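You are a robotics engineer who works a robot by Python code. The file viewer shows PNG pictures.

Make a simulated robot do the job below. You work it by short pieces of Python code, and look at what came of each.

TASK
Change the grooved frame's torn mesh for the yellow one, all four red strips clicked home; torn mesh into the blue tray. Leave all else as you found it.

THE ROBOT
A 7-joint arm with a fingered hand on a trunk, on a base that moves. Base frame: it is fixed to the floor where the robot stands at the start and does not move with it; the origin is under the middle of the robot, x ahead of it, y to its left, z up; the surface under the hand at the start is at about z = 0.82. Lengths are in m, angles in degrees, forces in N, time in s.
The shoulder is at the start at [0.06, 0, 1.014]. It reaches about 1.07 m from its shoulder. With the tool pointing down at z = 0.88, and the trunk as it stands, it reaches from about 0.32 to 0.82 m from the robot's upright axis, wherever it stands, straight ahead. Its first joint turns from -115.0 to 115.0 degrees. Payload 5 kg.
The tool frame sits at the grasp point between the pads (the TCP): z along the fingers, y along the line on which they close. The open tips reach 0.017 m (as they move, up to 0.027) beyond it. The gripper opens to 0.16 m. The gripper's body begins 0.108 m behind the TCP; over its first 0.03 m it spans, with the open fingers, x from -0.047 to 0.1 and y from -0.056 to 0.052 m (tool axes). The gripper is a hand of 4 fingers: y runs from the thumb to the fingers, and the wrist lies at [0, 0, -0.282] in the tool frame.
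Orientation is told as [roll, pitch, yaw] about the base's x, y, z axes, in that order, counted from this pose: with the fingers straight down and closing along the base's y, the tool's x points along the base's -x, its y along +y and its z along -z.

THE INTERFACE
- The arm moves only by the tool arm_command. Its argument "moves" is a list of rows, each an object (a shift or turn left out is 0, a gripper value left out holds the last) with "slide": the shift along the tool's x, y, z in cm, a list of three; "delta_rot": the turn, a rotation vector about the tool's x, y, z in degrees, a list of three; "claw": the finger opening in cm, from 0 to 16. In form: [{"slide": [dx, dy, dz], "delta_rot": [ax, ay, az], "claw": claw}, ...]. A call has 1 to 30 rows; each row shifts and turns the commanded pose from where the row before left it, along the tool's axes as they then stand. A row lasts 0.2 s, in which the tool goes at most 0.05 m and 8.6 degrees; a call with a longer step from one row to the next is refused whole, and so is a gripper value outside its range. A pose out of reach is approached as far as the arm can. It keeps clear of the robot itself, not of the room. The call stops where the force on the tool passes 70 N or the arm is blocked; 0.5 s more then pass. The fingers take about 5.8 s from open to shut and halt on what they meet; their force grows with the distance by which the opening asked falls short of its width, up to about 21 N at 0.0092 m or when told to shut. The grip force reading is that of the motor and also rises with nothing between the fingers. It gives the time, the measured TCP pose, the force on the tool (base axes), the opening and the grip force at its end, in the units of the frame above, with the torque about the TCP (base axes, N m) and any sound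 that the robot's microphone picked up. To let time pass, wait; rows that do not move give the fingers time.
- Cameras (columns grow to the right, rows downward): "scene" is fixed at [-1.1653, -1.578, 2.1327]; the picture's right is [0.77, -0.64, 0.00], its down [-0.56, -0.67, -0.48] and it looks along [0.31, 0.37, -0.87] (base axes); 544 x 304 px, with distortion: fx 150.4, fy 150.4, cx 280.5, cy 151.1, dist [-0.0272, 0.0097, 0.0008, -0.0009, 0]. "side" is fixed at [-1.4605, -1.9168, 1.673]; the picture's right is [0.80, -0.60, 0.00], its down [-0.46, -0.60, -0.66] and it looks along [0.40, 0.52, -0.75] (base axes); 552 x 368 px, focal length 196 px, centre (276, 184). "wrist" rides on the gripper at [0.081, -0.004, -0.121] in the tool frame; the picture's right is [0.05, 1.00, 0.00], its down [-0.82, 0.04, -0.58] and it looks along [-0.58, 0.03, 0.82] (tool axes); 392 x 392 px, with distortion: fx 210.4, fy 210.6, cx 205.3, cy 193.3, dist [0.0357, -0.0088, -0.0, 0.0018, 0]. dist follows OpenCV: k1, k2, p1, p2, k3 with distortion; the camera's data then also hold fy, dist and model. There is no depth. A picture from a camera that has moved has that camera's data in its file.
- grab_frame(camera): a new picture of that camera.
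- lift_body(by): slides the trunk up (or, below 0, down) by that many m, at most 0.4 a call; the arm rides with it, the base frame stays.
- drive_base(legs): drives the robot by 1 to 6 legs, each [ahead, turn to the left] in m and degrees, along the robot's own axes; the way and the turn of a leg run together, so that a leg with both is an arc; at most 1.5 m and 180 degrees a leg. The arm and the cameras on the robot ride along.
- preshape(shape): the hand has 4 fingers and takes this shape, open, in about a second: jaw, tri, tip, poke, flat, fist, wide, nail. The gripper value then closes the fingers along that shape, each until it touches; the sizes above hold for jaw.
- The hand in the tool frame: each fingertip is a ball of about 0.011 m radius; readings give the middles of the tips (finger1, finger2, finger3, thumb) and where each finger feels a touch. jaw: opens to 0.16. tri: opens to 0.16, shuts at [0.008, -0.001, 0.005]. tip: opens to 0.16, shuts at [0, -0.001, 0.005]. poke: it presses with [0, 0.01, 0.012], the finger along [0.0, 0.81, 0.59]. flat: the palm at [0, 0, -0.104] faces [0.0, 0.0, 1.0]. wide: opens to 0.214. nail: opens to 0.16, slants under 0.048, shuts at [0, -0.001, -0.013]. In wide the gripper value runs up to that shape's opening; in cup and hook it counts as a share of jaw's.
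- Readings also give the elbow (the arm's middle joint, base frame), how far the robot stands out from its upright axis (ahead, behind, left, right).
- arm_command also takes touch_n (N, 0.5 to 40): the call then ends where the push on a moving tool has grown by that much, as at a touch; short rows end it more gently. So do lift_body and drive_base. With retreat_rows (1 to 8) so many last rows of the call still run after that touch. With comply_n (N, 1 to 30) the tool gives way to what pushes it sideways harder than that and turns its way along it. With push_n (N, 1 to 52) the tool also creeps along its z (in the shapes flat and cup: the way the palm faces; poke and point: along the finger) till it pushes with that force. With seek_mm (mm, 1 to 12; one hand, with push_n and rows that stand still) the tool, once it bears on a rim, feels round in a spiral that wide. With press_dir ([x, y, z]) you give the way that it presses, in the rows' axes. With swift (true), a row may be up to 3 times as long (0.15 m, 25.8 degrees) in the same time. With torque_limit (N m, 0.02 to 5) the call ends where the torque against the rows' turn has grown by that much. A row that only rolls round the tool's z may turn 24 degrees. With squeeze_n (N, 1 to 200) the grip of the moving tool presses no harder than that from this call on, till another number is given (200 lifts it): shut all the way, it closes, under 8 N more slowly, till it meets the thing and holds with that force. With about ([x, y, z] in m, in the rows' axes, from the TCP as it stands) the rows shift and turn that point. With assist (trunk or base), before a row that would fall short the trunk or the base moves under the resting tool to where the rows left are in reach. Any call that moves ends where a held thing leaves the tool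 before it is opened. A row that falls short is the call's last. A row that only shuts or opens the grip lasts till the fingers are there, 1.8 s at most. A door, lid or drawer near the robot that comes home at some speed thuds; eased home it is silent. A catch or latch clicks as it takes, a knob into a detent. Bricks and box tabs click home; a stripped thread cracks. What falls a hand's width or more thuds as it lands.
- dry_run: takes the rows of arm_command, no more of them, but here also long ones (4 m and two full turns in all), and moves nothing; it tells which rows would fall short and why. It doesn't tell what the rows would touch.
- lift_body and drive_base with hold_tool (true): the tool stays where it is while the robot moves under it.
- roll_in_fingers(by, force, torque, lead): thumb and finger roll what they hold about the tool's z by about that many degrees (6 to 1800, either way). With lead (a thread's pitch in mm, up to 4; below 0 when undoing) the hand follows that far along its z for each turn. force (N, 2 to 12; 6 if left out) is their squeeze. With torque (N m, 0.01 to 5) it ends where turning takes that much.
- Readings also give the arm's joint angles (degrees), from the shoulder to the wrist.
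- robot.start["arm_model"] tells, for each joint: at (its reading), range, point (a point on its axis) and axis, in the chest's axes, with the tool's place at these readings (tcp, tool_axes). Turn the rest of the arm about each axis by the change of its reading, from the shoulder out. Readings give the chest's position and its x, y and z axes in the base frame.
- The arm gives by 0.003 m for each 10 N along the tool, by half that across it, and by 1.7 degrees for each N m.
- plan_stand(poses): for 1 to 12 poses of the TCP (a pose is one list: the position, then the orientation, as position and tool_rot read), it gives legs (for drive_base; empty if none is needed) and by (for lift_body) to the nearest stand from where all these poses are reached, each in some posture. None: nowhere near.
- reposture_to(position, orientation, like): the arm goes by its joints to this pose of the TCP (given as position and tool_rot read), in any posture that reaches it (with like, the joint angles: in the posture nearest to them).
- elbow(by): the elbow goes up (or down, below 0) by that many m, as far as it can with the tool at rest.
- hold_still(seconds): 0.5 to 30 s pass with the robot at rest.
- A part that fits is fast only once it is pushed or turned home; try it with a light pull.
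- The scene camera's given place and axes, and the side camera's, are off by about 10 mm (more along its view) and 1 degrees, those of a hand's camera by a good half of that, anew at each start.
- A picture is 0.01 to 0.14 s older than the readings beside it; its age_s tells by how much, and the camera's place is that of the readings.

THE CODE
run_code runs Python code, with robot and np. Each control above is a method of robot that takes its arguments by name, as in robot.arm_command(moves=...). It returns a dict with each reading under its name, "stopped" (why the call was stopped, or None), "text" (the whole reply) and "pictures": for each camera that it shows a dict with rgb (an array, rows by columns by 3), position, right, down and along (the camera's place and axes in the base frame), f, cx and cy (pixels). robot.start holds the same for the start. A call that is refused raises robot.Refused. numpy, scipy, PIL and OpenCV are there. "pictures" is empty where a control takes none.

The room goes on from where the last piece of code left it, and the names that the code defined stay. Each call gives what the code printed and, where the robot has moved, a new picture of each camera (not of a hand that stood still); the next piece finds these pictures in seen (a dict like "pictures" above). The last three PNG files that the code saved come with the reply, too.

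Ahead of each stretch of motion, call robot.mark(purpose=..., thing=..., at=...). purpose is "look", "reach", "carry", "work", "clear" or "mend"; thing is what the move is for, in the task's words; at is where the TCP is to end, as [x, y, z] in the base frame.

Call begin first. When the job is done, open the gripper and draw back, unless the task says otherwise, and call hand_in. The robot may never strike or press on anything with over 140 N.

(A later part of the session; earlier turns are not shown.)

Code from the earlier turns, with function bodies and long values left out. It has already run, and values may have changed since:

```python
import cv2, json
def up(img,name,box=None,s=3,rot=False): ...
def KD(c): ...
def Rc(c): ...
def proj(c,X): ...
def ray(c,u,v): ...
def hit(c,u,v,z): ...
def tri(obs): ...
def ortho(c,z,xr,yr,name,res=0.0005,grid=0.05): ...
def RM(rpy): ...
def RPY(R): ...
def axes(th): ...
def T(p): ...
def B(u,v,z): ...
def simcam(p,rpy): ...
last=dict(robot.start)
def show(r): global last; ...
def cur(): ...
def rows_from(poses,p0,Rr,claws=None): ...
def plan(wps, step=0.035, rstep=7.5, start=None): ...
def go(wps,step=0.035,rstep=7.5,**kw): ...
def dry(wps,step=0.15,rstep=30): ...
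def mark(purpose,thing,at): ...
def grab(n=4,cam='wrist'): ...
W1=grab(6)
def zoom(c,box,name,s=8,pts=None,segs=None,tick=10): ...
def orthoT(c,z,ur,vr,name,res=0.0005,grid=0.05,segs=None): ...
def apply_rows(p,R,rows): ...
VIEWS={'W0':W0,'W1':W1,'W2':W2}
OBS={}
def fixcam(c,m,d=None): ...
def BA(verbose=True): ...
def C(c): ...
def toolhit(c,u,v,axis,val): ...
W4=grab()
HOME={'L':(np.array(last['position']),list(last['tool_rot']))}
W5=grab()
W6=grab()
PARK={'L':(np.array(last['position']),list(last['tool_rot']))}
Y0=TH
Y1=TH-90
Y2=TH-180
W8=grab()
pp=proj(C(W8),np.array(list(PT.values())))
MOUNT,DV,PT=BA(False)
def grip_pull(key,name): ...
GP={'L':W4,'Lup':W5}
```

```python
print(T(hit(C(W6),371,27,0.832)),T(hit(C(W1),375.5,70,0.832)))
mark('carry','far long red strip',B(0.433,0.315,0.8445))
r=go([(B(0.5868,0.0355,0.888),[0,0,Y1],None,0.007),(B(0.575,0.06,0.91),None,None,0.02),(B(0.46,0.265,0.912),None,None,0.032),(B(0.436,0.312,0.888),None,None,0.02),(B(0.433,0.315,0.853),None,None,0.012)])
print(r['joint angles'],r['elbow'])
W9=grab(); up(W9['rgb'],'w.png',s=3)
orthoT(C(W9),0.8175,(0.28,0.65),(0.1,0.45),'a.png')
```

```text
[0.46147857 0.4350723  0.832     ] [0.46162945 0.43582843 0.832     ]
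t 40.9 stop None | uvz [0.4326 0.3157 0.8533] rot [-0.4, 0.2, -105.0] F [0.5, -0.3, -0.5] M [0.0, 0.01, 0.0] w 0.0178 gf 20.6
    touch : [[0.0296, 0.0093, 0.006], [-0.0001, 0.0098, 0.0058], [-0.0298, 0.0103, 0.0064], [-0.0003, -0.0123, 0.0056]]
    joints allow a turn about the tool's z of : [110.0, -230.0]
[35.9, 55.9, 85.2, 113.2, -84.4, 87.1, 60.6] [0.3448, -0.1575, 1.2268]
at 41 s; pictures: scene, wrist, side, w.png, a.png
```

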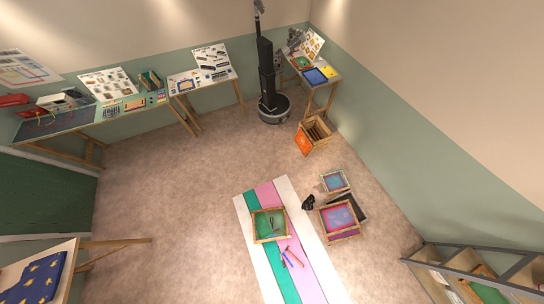

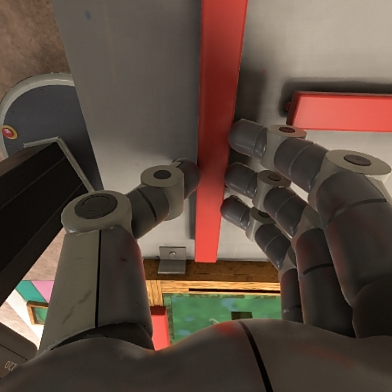

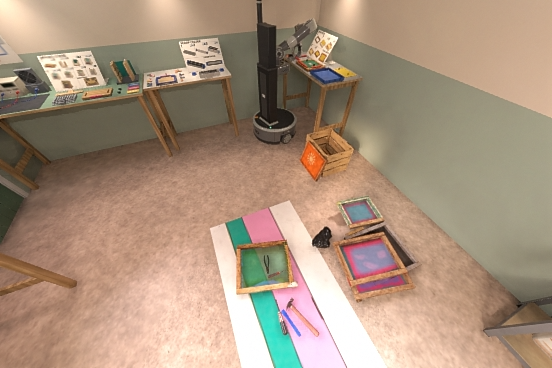

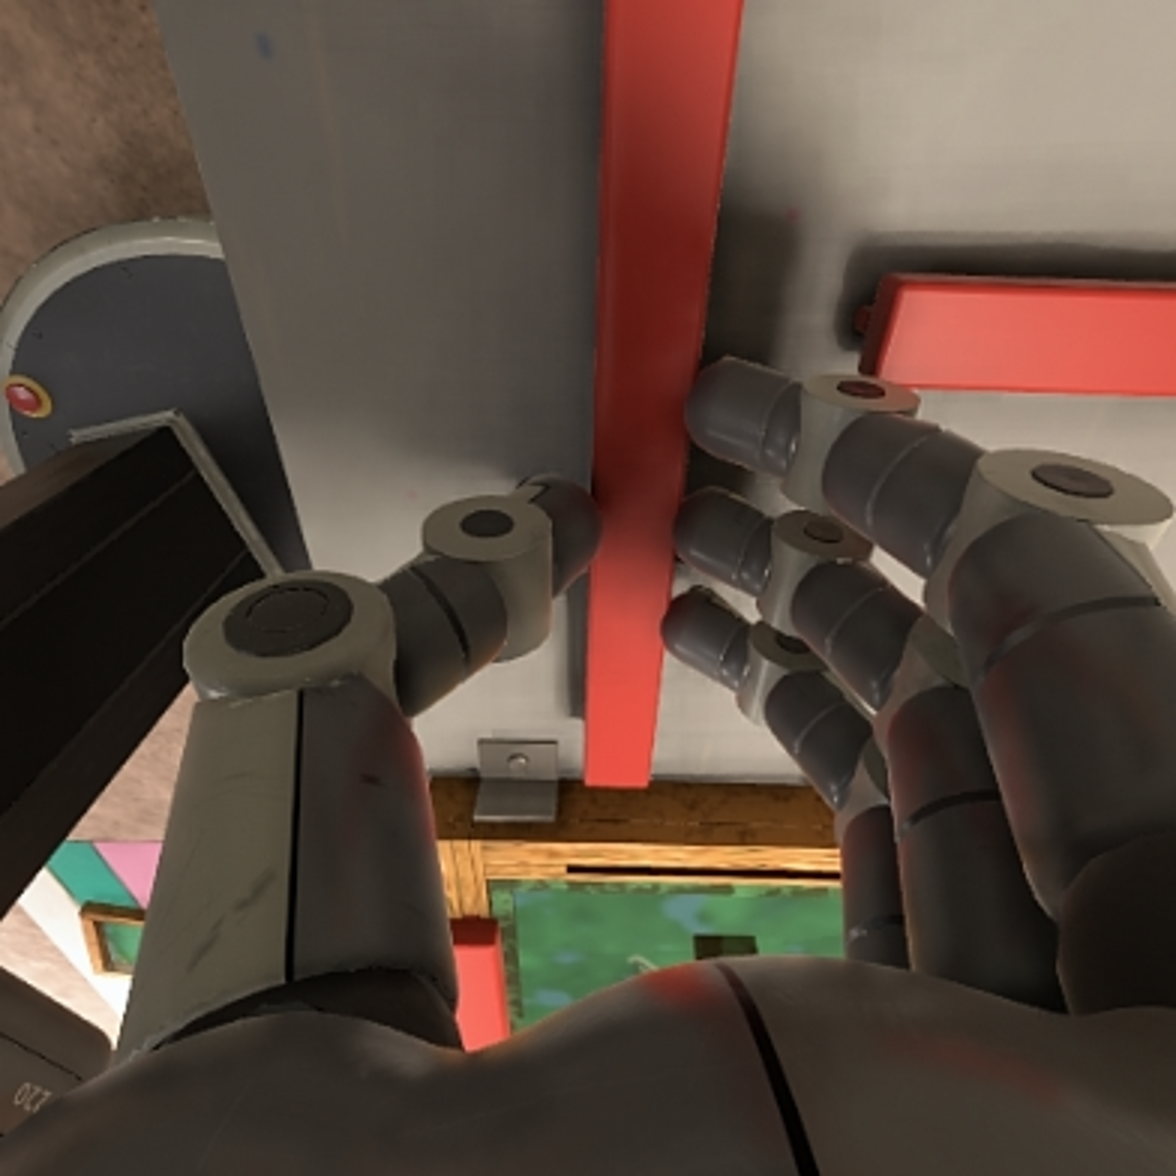

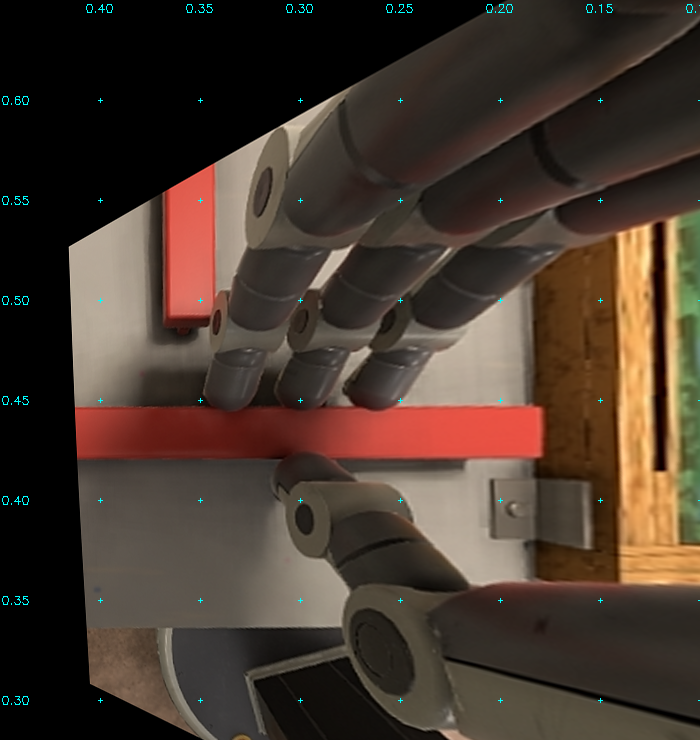

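```python
def setdown(key,name,u,v,rot):
    r=go([(B(u,v,0.8405),rot,None,0.001)],touch_n=2.0)
    if not r['stopped']: print('NO TOUCH'); return
    if r['position'][2]>0.8465: print('EARLY TOUCH'); return
    PARK[key]=(np.array(last['position']),list(last['tool_rot'])); GP[key+'down']=grab(2)
    mark('clear',name,B(u,v,0.875))
    r=show(robot.arm_command(moves=[{'claw':1.6},{'claw':2.0},{'claw':2.4},{'claw':3.0}]))
    c=grab(); GP[key+'rel']=c; zoom(c,(120,0,320,290),'a.png',s=4,tick=20)
setdown('F','far long red strip',0.432,0.3157,[0.1,0.1,Y1])
```

```text
t 43.6 stop stopped in row 11: the force on the tool changed by as much as was asked; the commanded pose now lies on the row's line, as far along as the tool got | uvz [0.4333 0.3161 0.8453] rot [0.1, 0.2, -105.0] F [0.0, 0.2, 1.2] M [0.03, -0.03, -0.01] w 0.0173 gf 21.3
    touch : [[0.03, 0.0088, 0.0067], [0.0001, 0.01, 0.0057], [-0.0295, 0.0104, 0.0063], [0.0002, -0.0126, 0.0057]]
    joints allow a turn about the tool's z of : [110.0, -230.0]
    stopped in row 11 : the force on the tool changed by as much as was asked; the commanded pose now lies on the row's line, as far along as the tool got
t 45.2 stop None | uvz [0.4333 0.3161 0.845 ] rot [0.1, 0.0, -104.8] F [0.0, -0.7, 0.5] M [-0.03, -0.02, 0.0] w 0.0281 gf 0.1
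    mean force : [-0.01, -0.09, 0.46]
    joints allow a turn about the tool's z of : [110.0, -230.0]
at 45 s; pictures: scene, wrist, side, a.png
```

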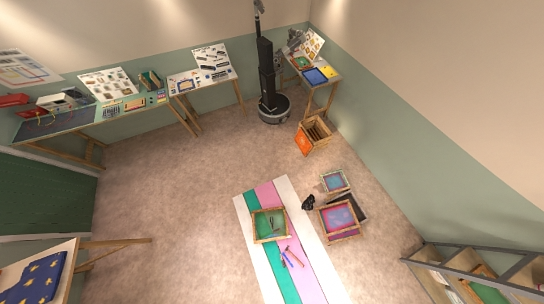

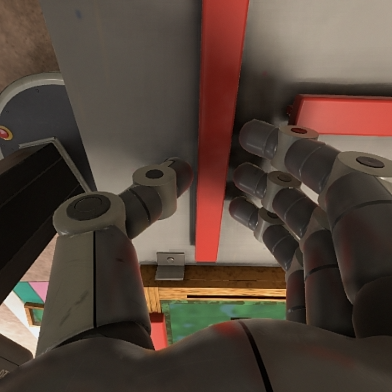

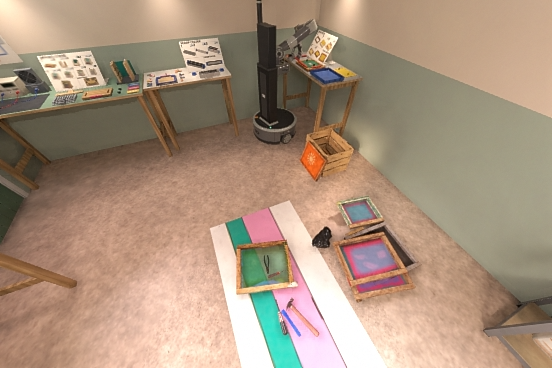

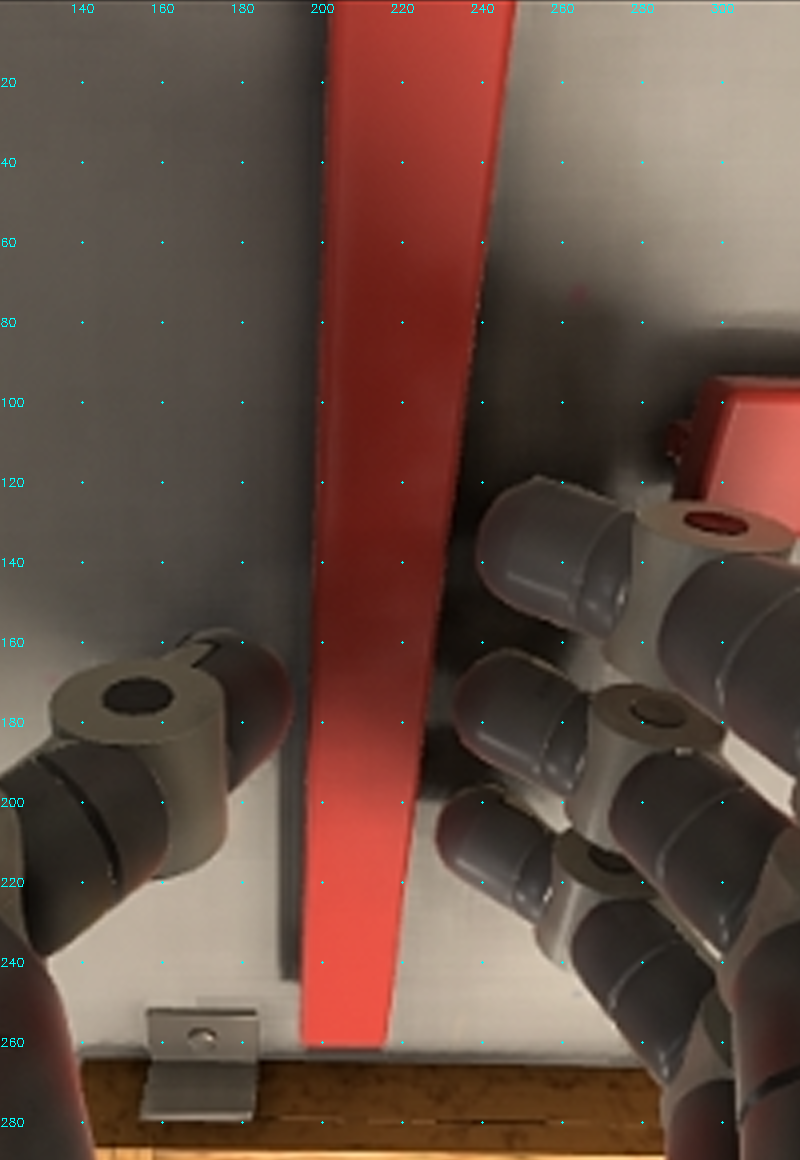

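```python
wps=[(B(0.4333,0.316,0.875),[0,0,Y1],3.0,0.015),(B(0.438,0.285,0.908),[0,0,Y1-8]),(B(0.477,-0.05,0.915),[0,0,Y2+8]),(B(0.481,-0.0978,0.898),[0,0,Y2],None,0.02)]
print(robot.dry_run(moves=plan(wps+[(B(0.548,0.28,0.9),None),(B(0.548,0.28,0.845),None)],0.15,30))['text'])
r=go(wps[:1])
mark('reach','right short red strip',B(0.481,-0.0978,0.866))
r=go(wps[1:])
print(r['joint angles'],r['elbow'])
W10=grab(); 
zoom(W10,(0,0,392,392),'a.png',s=3,pts=proj(C(W10),np.array(list(PT.values()))),tick=20)
def toolortho(c,zt,name,xr=(-0.12,0.1),yr=(-0.05,0.05),res=0.0002):
    xs=np.arange(xr[1],xr[0],-res); ys=np.arange(yr[0],yr[1],res)
    A,Bv=np.meshgrid(xs,ys,indexing='ij')
    X=c['tp']+np.stack([A.ravel(),Bv.ravel(),np.full(A.size,zt)],1)@c['tR'].T
    uv=proj(C(c),X).astype(np.float32)
    im=cv2.remap(c['rgb'],uv[:,0].reshape(A.shape),uv[:,1].reshape(A.shape),cv2.INTER_LINEAR)
    return im,xs,ys
def redness(im):
    f=im.astype(float); return (f[...,0]-1.0*f[...,1]-1.5*np.abs(f[...,1]-f[...,2]))/(f.sum(-1)+30)
print([T(hit(C(W10),*p,0.858)).round(4) for p in [(200,100)]])
orthoT(C(W10),0.858,(0.38,0.58),(-0.15,-0.03),'b.png',res=0.0002,grid=0.01);
```

```text
every row is in reach
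fingertips at the last pose, as now bent (base frame): [[0.624, 0.101, 0.839], [0.595, 0.109, 0.84], [0.566, 0.116, 0.84], [0.608, 0.159, 0.842]]
t 46.2 stop None | uvz [0.4331 0.3154 0.8778] rot [0.1, 0.0, -104.4] F [0.1, 0.6, 0.2] M [0.01, 0.02, 0.01] w 0.0282 gf 0.0
    joints allow a turn about the tool's z of : [110.0, -230.0]
t 49.7 stop None | uvz [ 0.4793 -0.0985  0.8957] rot [-0.1, 0.0, 165.4] F [0.2, -0.4, -0.9] M [-0.01, 0.02, -0.02] w 0.0282 gf 0.1
    joints allow a turn about the tool's z of : [100.0, -260.0]
[96.9, 52.7, 93.8, 118.7, -81.5, 90.3, 96.4] [0.0619, -0.3084, 1.2521]
[array([ 0.5246, -0.0866,  0.858 ])]
at 50 s; pictures: scene, wrist, side, a.png, b.png
```

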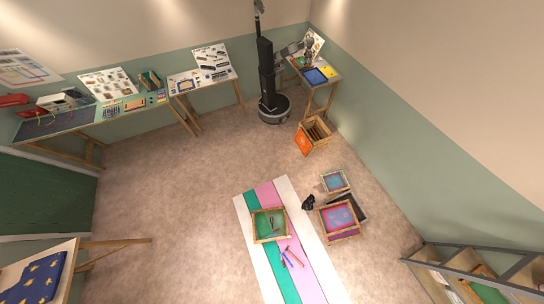

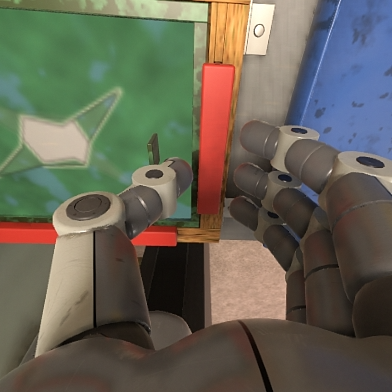

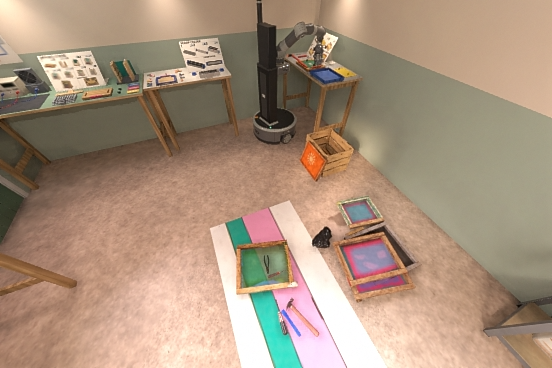

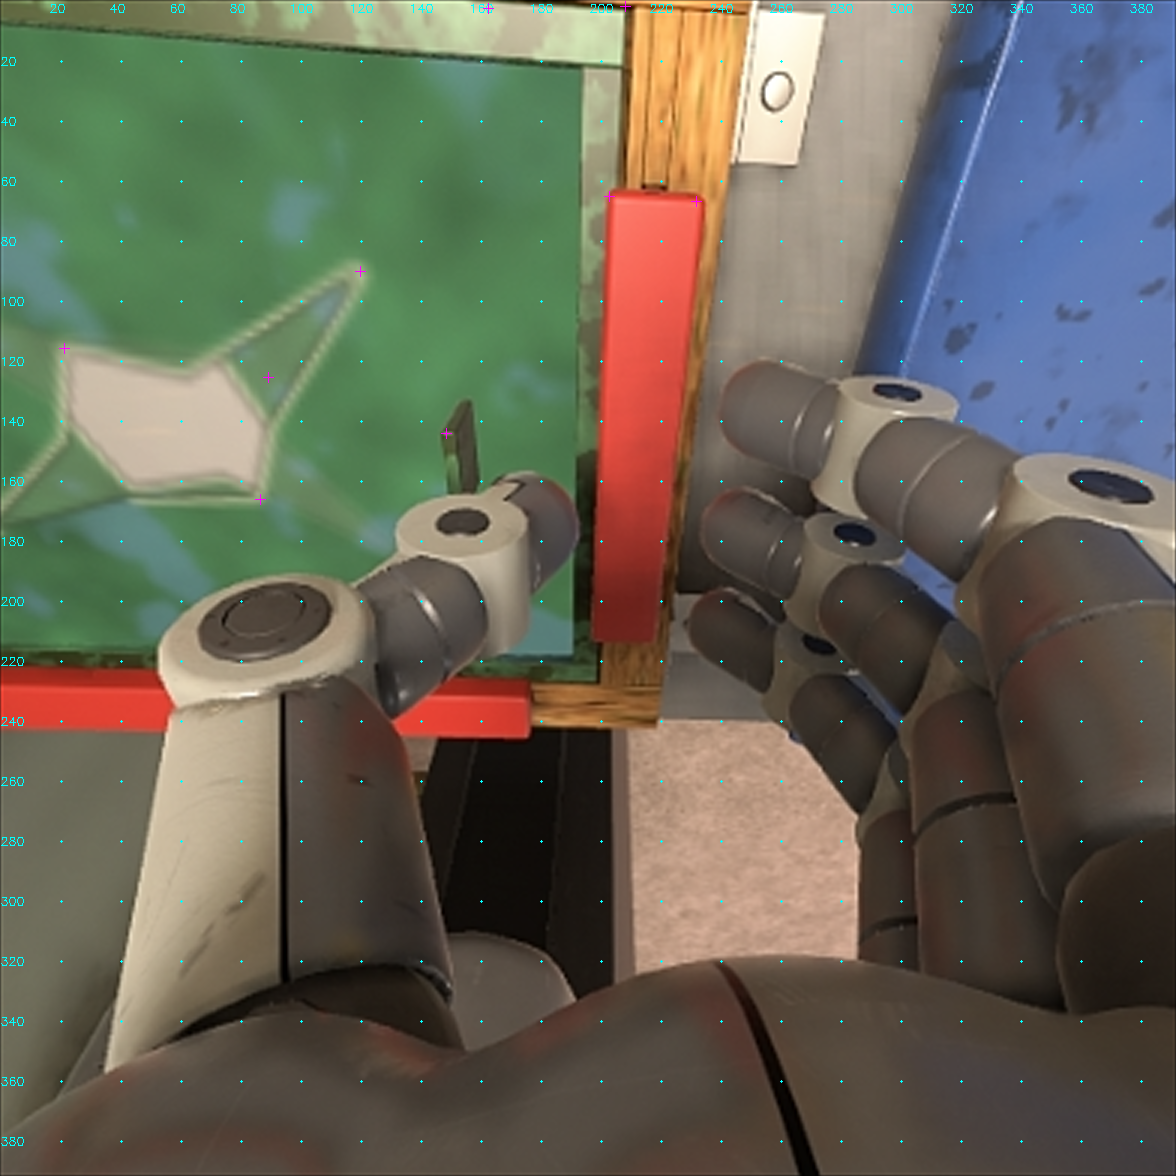

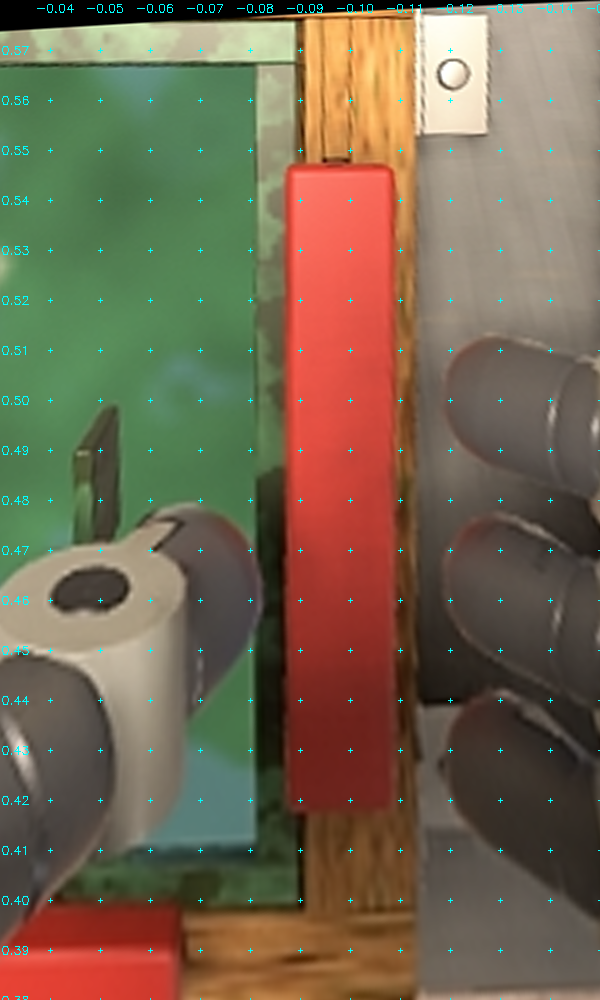

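```python
r=go([(B(0.4815,-0.0983,0.872),[0,0,Y2],None,0.006),(B(0.4815,-0.0983,0.862),[0,0,Y2],None,0.0012)],touch_n=2.5)
if r['stopped'] and r['position'][2]<0.8672: grip_pull('R','right short red strip')
```

```text
t 52.6 stop stopped in row 12: the force on the tool changed by as much as was asked; the commanded pose now lies on the row's line, as far along as the tool got | uvz [ 0.4832 -0.0985  0.8663] rot [-0.1, 0.0, 165.4] F [0.2, 0.0, 0.9] M [0.01, 0.0, 0.0] w 0.029 gf 0.0
    touch : [None, None, None, [-0.0003, -0.0421, 0.0012]]
    joints allow a turn about the tool's z of : [70.0, -270.0]
    stopped in row 12 : the force on the tool changed by as much as was asked; the commanded pose now lies on the row's line, as far along as the tool got
t 54.0 stop None | uvz [ 0.4832 -0.0989  0.866 ] rot [0.0, 0.0, 165.4] F [0.5, -2.5, 0.5] M [-0.02, -0.03, 0.03] w 0.0171 gf 20.9
    mean force : [-0.28, -1.13, 0.53]
    touch : [[0.03, 0.0117, 0.0068], [0.0002, 0.0122, 0.0063], [-0.0302, 0.0118, 0.0062], [0.0002, -0.0107, 0.0065]]
    joints allow a turn about the tool's z of : [70.0, -270.0]
t 55.6 stop None | uvz [ 0.4841 -0.0978  0.874 ] rot [-0.1, 0.1, 165.4] F [0.0, -0.7, -0.6] M [-0.03, -0.02, -0.02] w 0.017 gf 20.4
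    touch : [[0.0308, 0.0116, 0.0057], [0.0003, 0.011, 0.0056], [-0.03, 0.0104, 0.0071], [0.0, -0.0113, 0.0062]]
    joints allow a turn about the tool's z of : [100.0, -270.0]
    heard : pop
at 56 s; pictures: scene, wrist, side, a.png
```

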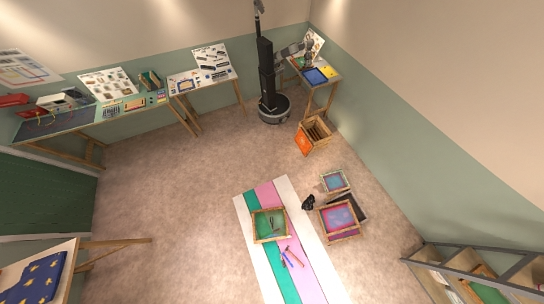

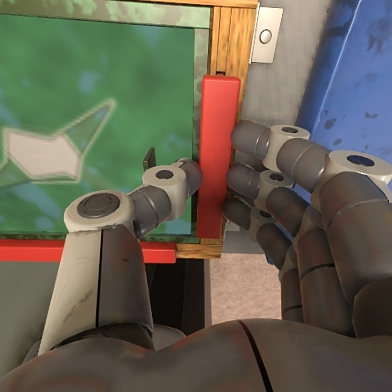

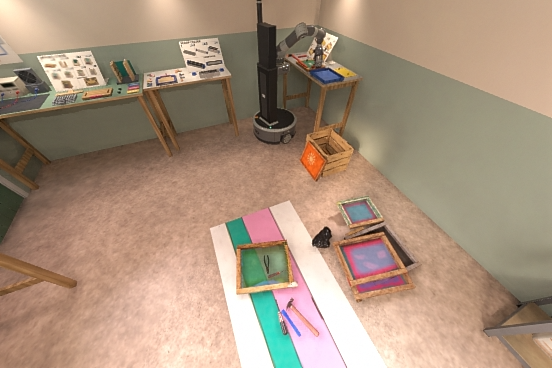

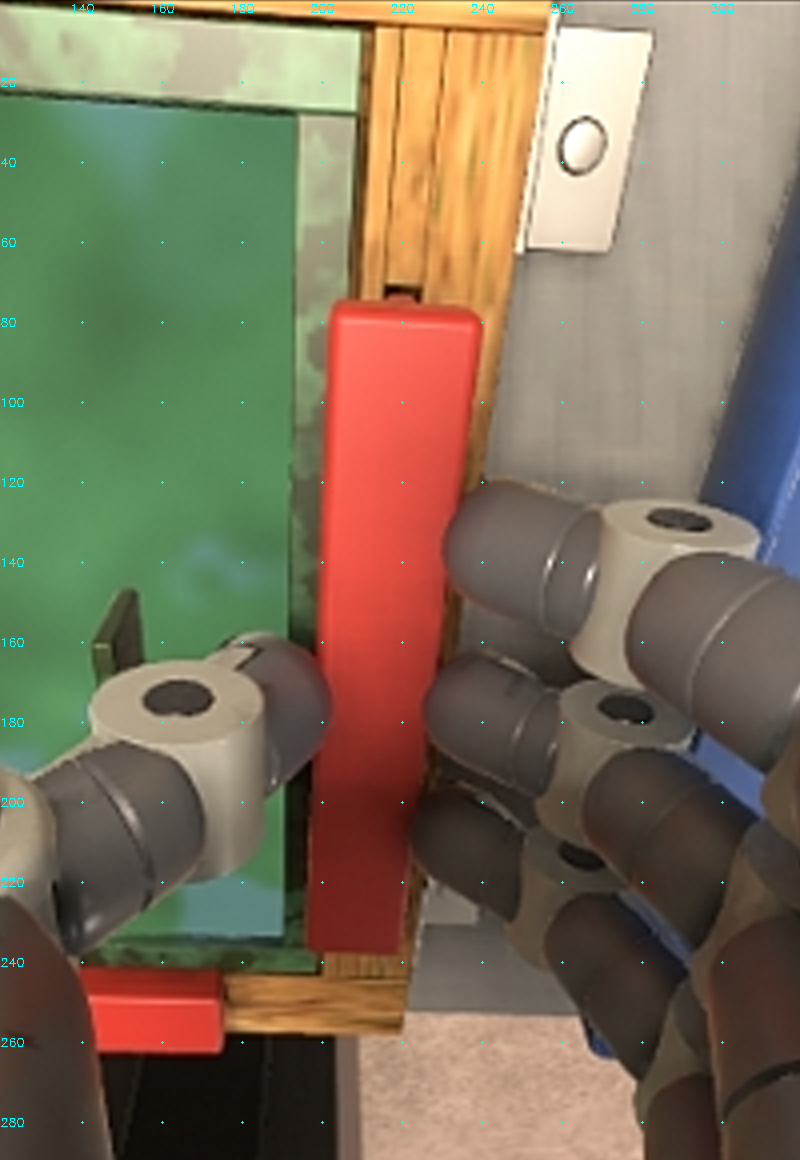

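```python
mark('carry','right short red strip',B(0.549,0.279,0.8447))
r=go([(B(0.484,-0.098,0.892),[0,0,Y2],None,0.009),(B(0.487,-0.08,0.913),None,None,0.02),(B(0.538,0.22,0.913),None,None,0.034),(B(0.548,0.274,0.888),None,None,0.02),(B(0.549,0.279,0.853),None,None,0.012)])
print(r['joint angles'],r['elbow'])
if not r['stopped']: setdown('R','right short red strip',0.549,0.279,[0,0,Y2])
```

```text
t 60.9 stop None | uvz [0.5489 0.2791 0.8537] rot [0.1, -0.1, 165.3] F [0.2, 0.5, -0.5] M [0.01, -0.01, 0.04] w 0.0174 gf 21.3
    touch : [[0.0298, 0.0111, 0.0061], [-0.0002, 0.0112, 0.0059], [-0.0302, 0.0112, 0.0055], [-0.0003, -0.0114, 0.0062]]
    joints allow a turn about the tool's z of : [40.0, -300.0]
[35.5, 56.6, 76.7, 98.1, -83.6, 88.9, 132.5] [0.3486, -0.1608, 1.2192]
t 63.7 stop stopped in row 11: the force on the tool changed by as much as was asked; the commanded pose now lies on the row's line, as far along as the tool got | uvz [0.5497 0.2796 0.8456] rot [0.1, 0.0, 165.3] F [-0.5, 0.5, 0.9] M [-0.02, -0.07, -0.03] w 0.0174 gf 20.6
    touch : [[0.0305, 0.0106, 0.0068], [0.0005, 0.0111, 0.006], [-0.0295, 0.0107, 0.0054], [0.0004, -0.0109, 0.0055]]
    joints allow a turn about the tool's z of : [40.0, -300.0]
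    stopped in row 11 : the force on the tool changed by as much as was asked; the commanded pose now lies on the row's line, as far along as the tool got
t 65.7 stop None | uvz [0.5498 0.2796 0.8454] rot [0.1, -0.1, 165.3] F [-0.3, 0.3, -0.6] M [0.02, -0.01, 0.0] w 0.0294 gf 0.1
    mean force : [0.04, -0.13, 0.62]
    joints allow a turn about the tool's z of : [40.0, -300.0]
at 66 s; pictures: scene, wrist, side, a.png
```

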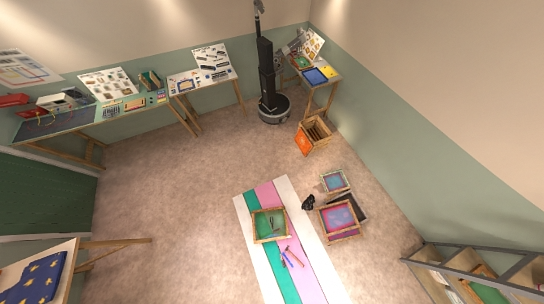

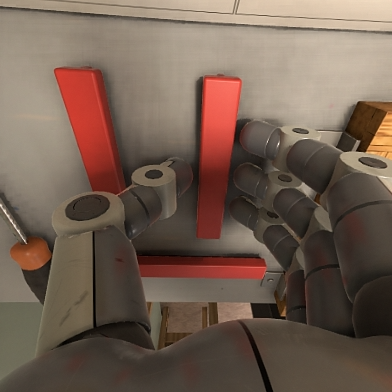

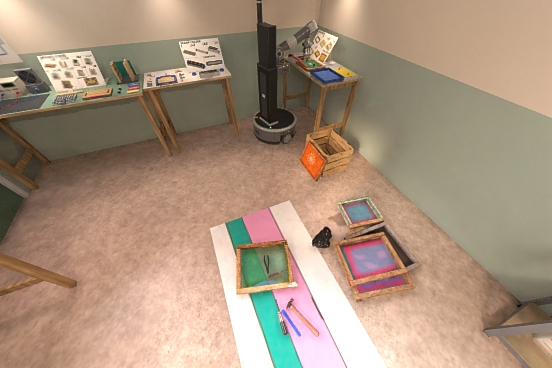

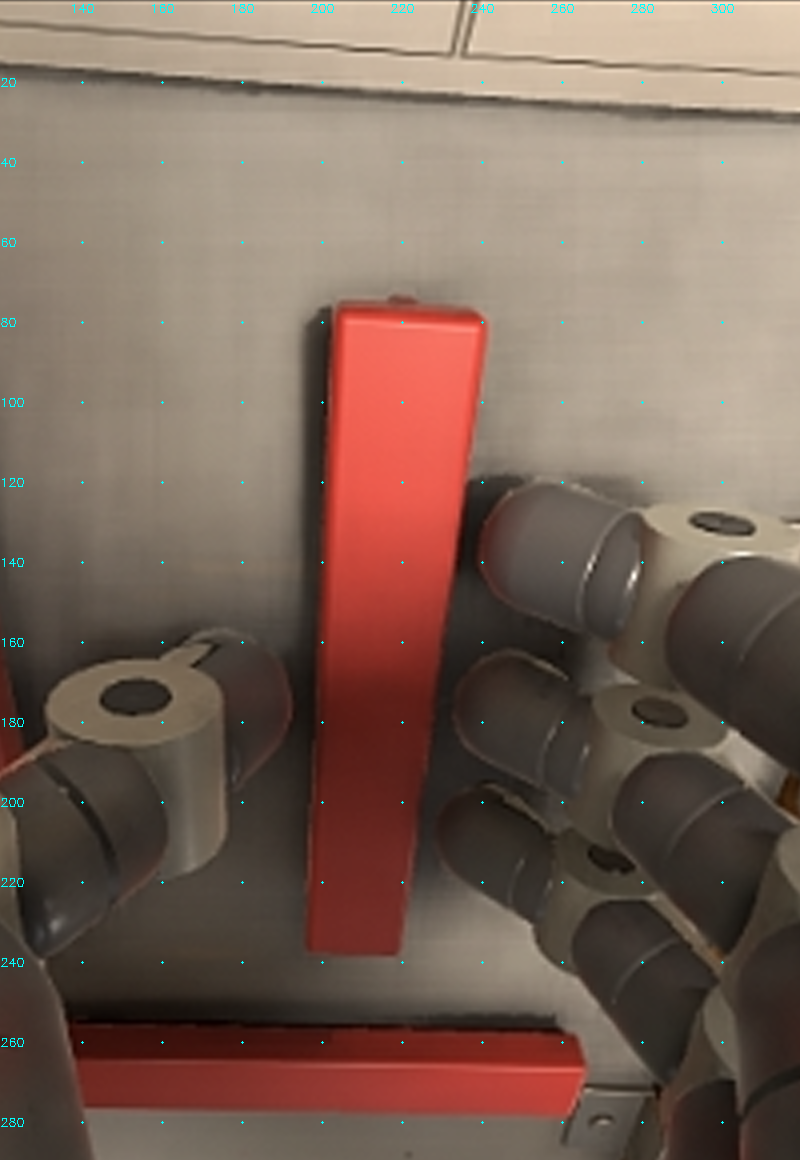

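```python
wps=[(B(0.5498,0.2796,0.875),[0,0,Y2],3.0,0.015),(B(0.53,0.25,0.908),[0,0,Y2+8]),(B(0.397,0.062,0.915),[0,0,Y1-8]),(B(0.379,0.0354,0.897),[0,0,Y1],None,0.02)]
print(robot.dry_run(moves=plan(wps+[(B(0.379,0.0354,0.865),None),(B(0.379,0.0354,0.91),None),(B(0.372,0.32,0.9),None),(B(0.372,0.32,0.845),None)],0.15,30))['text'])
r=go(wps[:1])
mark('reach','near long red strip',B(0.379,0.0354,0.866))
r=go(wps[1:])
print(r['joint angles'],r['elbow'])
W11=grab(); 
zoom(W11,(0,0,392,392),'a.png',s=3,pts=proj(C(W11),np.array(list(PT.values()))),tick=20)
orthoT(C(W11),0.858,(0.34,0.42),(-0.08,0.14),'b.png',res=0.0002,grid=0.01);
```

```text
every row is in reach
fingertips at the last pose, as now bent (base frame): [[0.471, 0.238, 0.838], [0.463, 0.209, 0.838], [0.456, 0.18, 0.838], [0.412, 0.222, 0.84]]
t 66.5 stop None | uvz [0.5497 0.2782 0.8757] rot [0.0, -0.1, 165.3] F [-0.6, -0.6, -0.1] M [0.01, 0.02, -0.01] w 0.0294 gf 0.0
    joints allow a turn about the tool's z of : [40.0, -300.0]
t 69.7 stop None | uvz [0.379  0.0369 0.8946] rot [0.2, 0.4, -104.1] F [0.2, -0.2, -0.5] M [0.01, 0.02, -0.01] w 0.0294 gf 0.0
    joints allow a turn about the tool's z of : [160.0, -200.0]
[92.7, 57.8, 109.5, 137.0, -82.6, 93.7, 32.3] [0.0816, -0.3192, 1.2315]
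at 70 s; pictures: scene, wrist, side, a.png, b.png
```

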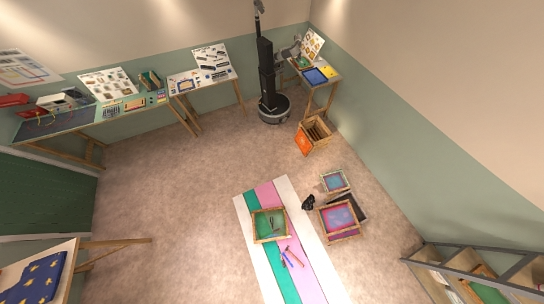

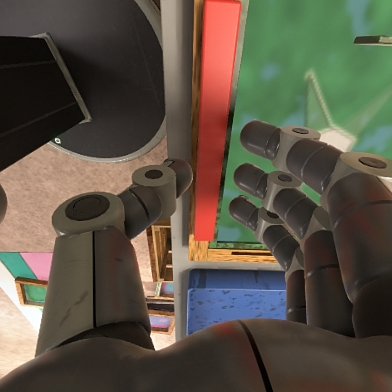

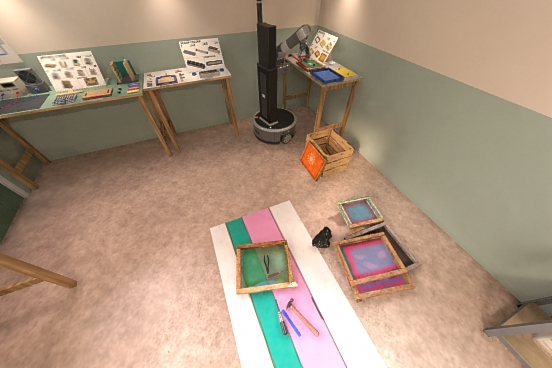

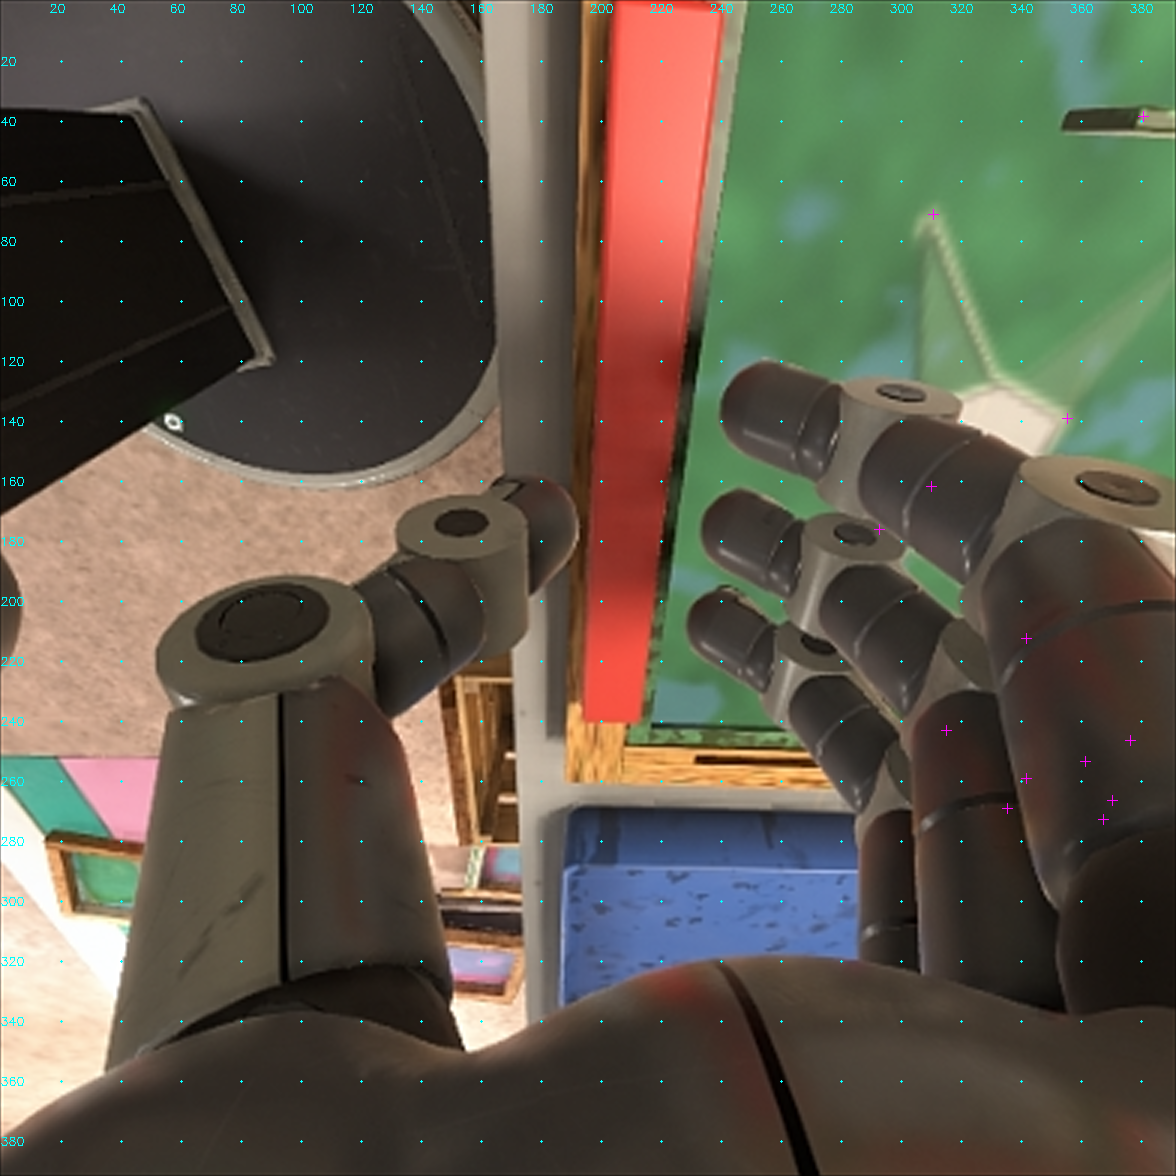

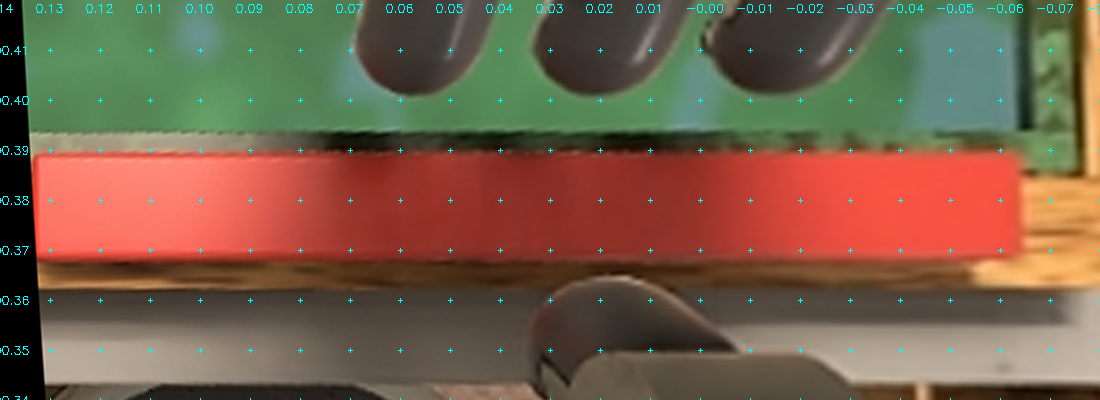

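```python
r=go([(B(0.379,0.0352,0.872),[0,0,Y1],None,0.006),(B(0.379,0.0352,0.861),[0,0,Y1],None,0.0012)],touch_n=2.5)
if r['stopped'] and r['position'][2]<0.8672: grip_pull('N','near long red strip')
```

```text
t 72.8 stop stopped in row 13: the force on the tool changed by as much as was asked; the commanded pose now lies on the row's line, as far along as the tool got | uvz [0.3802 0.0335 0.866 ] rot [-0.1, -0.2, -104.7] F [-0.4, 0.2, 0.7] M [0.04, -0.05, 0.0] w 0.0302 gf 0.0
    touch : [[0.0339, 0.0246, 0.0171], None, None, None]
    joints allow a turn about the tool's z of : [140.0, -200.0]
    stopped in row 13 : the force on the tool changed by as much as was asked; the commanded pose now lies on the row's line, as far along as the tool got
t 74.5 stop None | uvz [0.3802 0.0336 0.8659] rot [-0.1, -0.3, -104.6] F [0.4, 0.1, 0.4] M [-0.04, -0.04, 0.03] w 0.0177 gf 21.4
    mean force : [0.33, 0.05, 0.96]
    touch : [[0.0301, 0.0095, 0.0075], [-0.0001, 0.0101, 0.0063], [-0.0306, 0.0096, 0.0082], [-0.0005, -0.0122, 0.0066]]
    joints allow a turn about the tool's z of : [140.0, -200.0]
t 76.2 stop None | uvz [0.3789 0.0334 0.8742] rot [-0.1, -0.3, -104.6] F [-0.8, -0.1, -1.0] M [0.04, 0.02, 0.01] w 0.0174 gf 21.2
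    touch : [[0.0301, 0.0092, 0.0051], [0.001, 0.0101, 0.0064], [-0.0304, 0.0102, 0.0065], [0.0, -0.0115, 0.0058]]
    joints allow a turn about the tool's z of : [140.0, -200.0]
    heard : pop
at 76 s; pictures: scene, wrist, side, a.png
```

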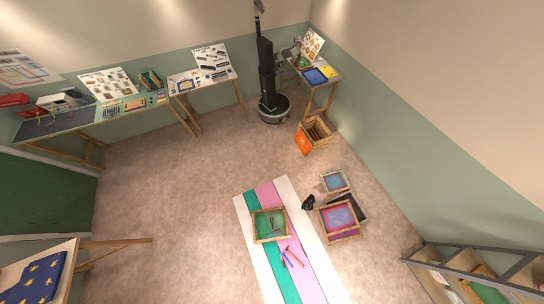

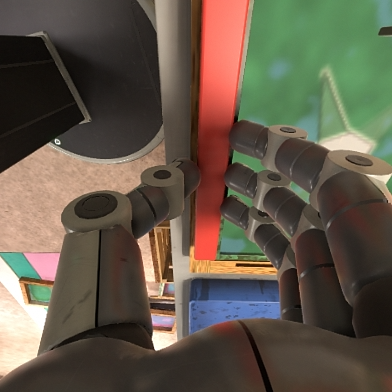

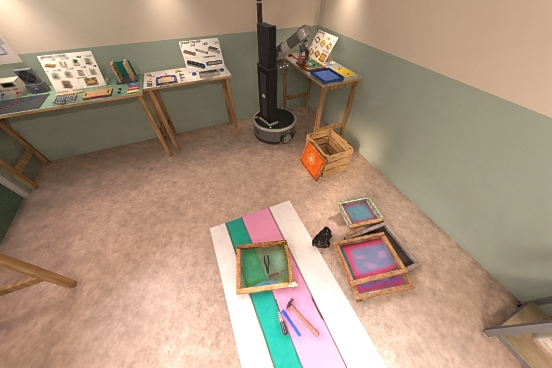

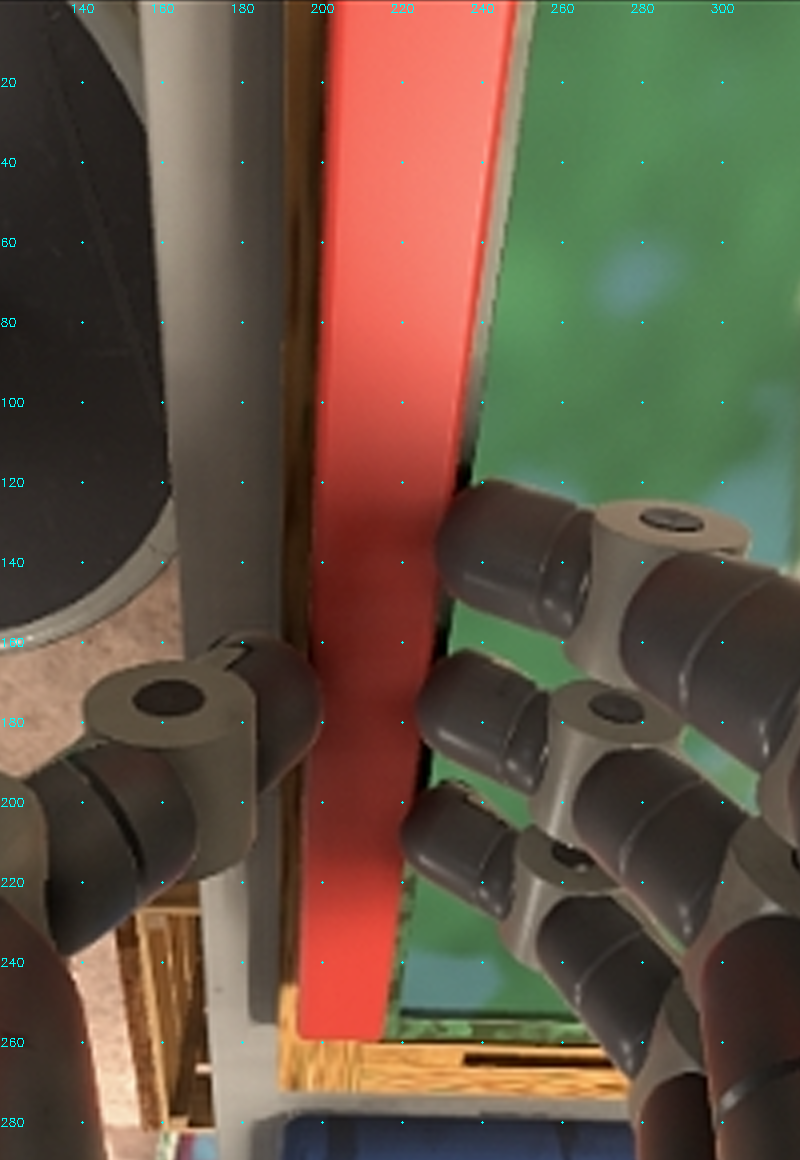

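```python
mark('carry','near long red strip',B(0.37,0.316,0.845))
r=go([(B(0.379,0.0335,0.888),[0,0,Y1],None,0.007),(B(0.378,0.055,0.9),None,None,0.025),(B(0.371,0.29,0.897),None,None,0.034),(B(0.37,0.316,0.878),None,None,0.02),(B(0.37,0.316,0.853),None,None,0.012)])
print(r['joint angles'],r['elbow'])
if not r['stopped']: setdown('N','near long red strip',0.37,0.316,[-0.1,-0.2,Y1])
```

```text
t 79.5 stop None | uvz [0.371  0.3161 0.8536] rot [0.1, 0.0, -104.7] F [-0.5, 0.5, -0.3] M [0.01, 0.02, 0.01] w 0.0175 gf 21.1
    touch : [[0.0299, 0.0093, 0.0061], [0.0004, 0.0091, 0.0059], [-0.0297, 0.0091, 0.0062], [-0.0001, -0.0129, 0.006]]
    joints allow a turn about the tool's z of : [130.0, -240.0]
[36.3, 52.0, 87.8, 121.4, -80.8, 82.6, 69.3] [0.3321, -0.1514, 1.2515]
t 82.4 stop stopped in row 12: the force on the tool changed by as much as was asked; the commanded pose now lies on the row's line, as far along as the tool got | uvz [0.3701 0.316  0.8459] rot [0.1, 0.0, -104.7] F [-0.9, -0.9, 0.7] M [-0.01, 0.02, 0.01] w 0.0175 gf 21.0
    touch : [[0.0302, 0.0096, 0.0054], [-0.0003, 0.0094, 0.0061], [-0.0305, 0.0091, 0.0059], [-0.0004, -0.0134, 0.0054]]
    joints allow a turn about the tool's z of : [130.0, -240.0]
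    stopped in row 12 : the force on the tool changed by as much as was asked; the commanded pose now lies on the row's line, as far along as the tool got
t 83.9 stop None | uvz [0.3702 0.316  0.8458] rot [0.1, 0.0, -104.7] F [0.9, 0.3, -1.0] M [0.01, -0.02, -0.01] w 0.0296 gf 0.1
    mean force : [0.18, 0.06, 0.37]
    joints allow a turn about the tool's z of : [130.0, -240.0]
at 84 s; pictures: scene, wrist, side, a.png
```

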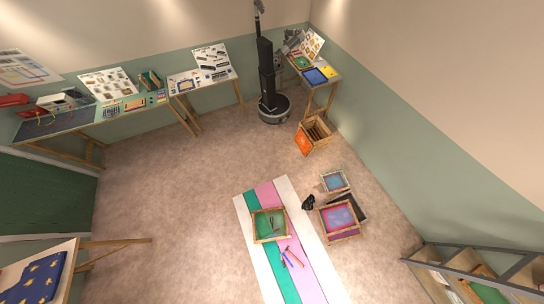

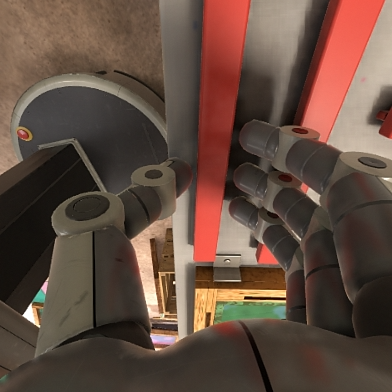

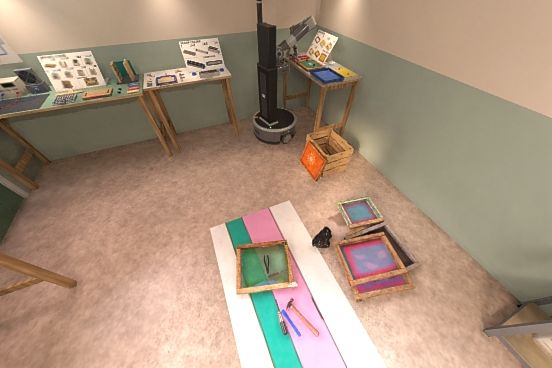

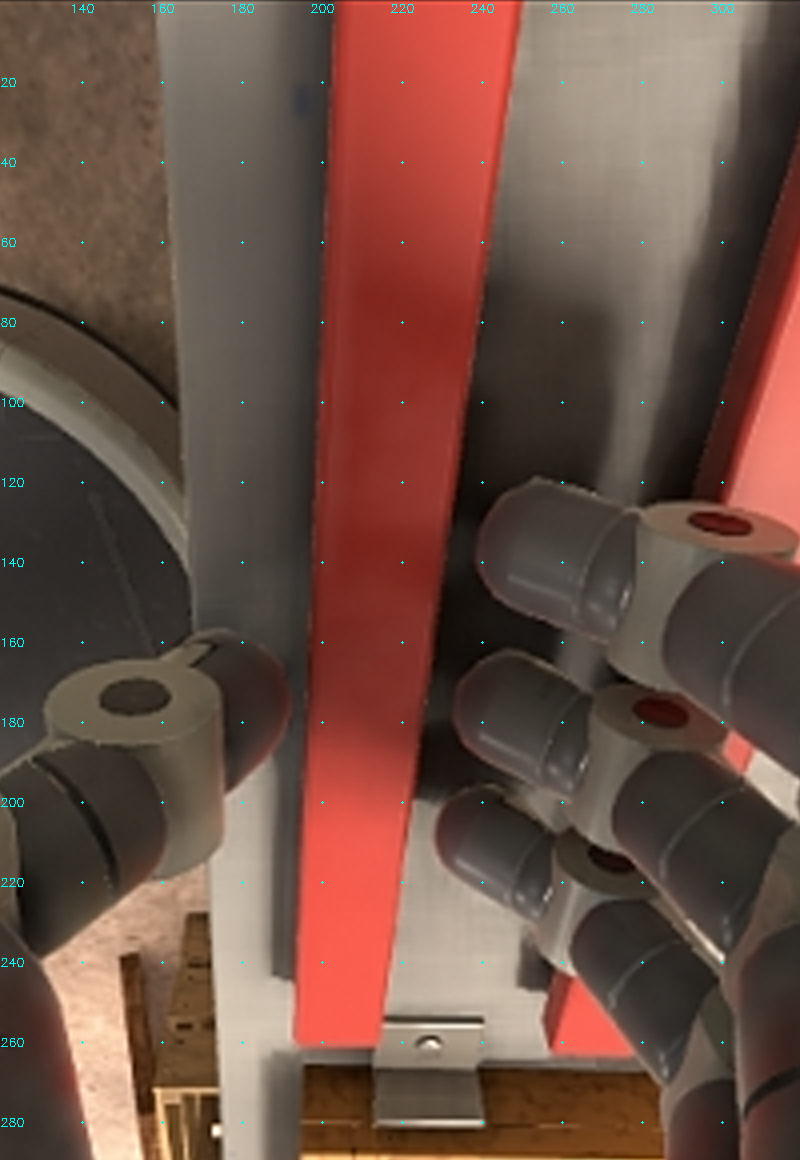

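```python
r=go([(B(0.3702,0.316,0.885),[0,0,Y1],3.0,0.015)])
mark('reach','torn mesh',B(0.4815,0.0355,0.868))
r=show(robot.preshape(shape='wide')); print(r['fingertips'])
r=go([(B(0.385,0.285,0.915),[0,0,Y1+8],19.2),(B(0.472,0.06,0.925),[0,0,Y0-8]),(B(0.4815,0.0355,0.91),[0,0,Y0],None,0.02)])
print(r['joint angles'],r['elbow'],r['fingertips'])
W12=grab(); 
zoom(W12,(0,0,392,392),'a.png',s=3,pts=proj(C(W12),np.array(list(PT.values()))),tick=20)
orthoT(C(W12),0.8465,(0.35,0.62),(-0.13,0.2),'b.png',res=0.00027,grid=0.02);
```

```text
t 85.0 stop None | uvz [0.3704 0.3169 0.8859] rot [0.1, 0.0, -104.7] F [0.7, 0.0, 0.6] M [0.01, 0.01, 0.01] w 0.03 gf 0.1
    joints allow a turn about the tool's z of : [130.0, -240.0]
t 85.9 stop None | uvz [0.37   0.3173 0.8843] rot [0.1, 0.0, -104.7] F [0.2, -0.2, -0.1] M [-0.01, -0.03, -0.01] w 0.1711 gf 0.0
[[0.0301, 0.1156, -0.01], [0.0008, 0.1173, -0.0101], [-0.0301, 0.1175, -0.0101], [-0.0003, -0.1141, -0.0107]]
t 89.4 stop None | uvz [0.4827 0.0352 0.9123] rot [-0.1, 0.1, -14.6] F [-0.1, 0.3, 0.8] M [0.01, 0.02, 0.01] w 0.19 gf 0.0
    joints allow a turn about the tool's z of : [240.0, -100.0]
[80.4, 56.2, 99.1, 119.2, -85.9, 97.4, -66.3] [0.1515, -0.309, 1.2331] [[0.0294, 0.1059, -0.0043], [-0.0002, 0.1068, -0.0042], [-0.0306, 0.1063, -0.0039], [0.0005, -0.1079, -0.0061]]
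at 89 s; pictures: scene, wrist, side, a.png, b.png
```

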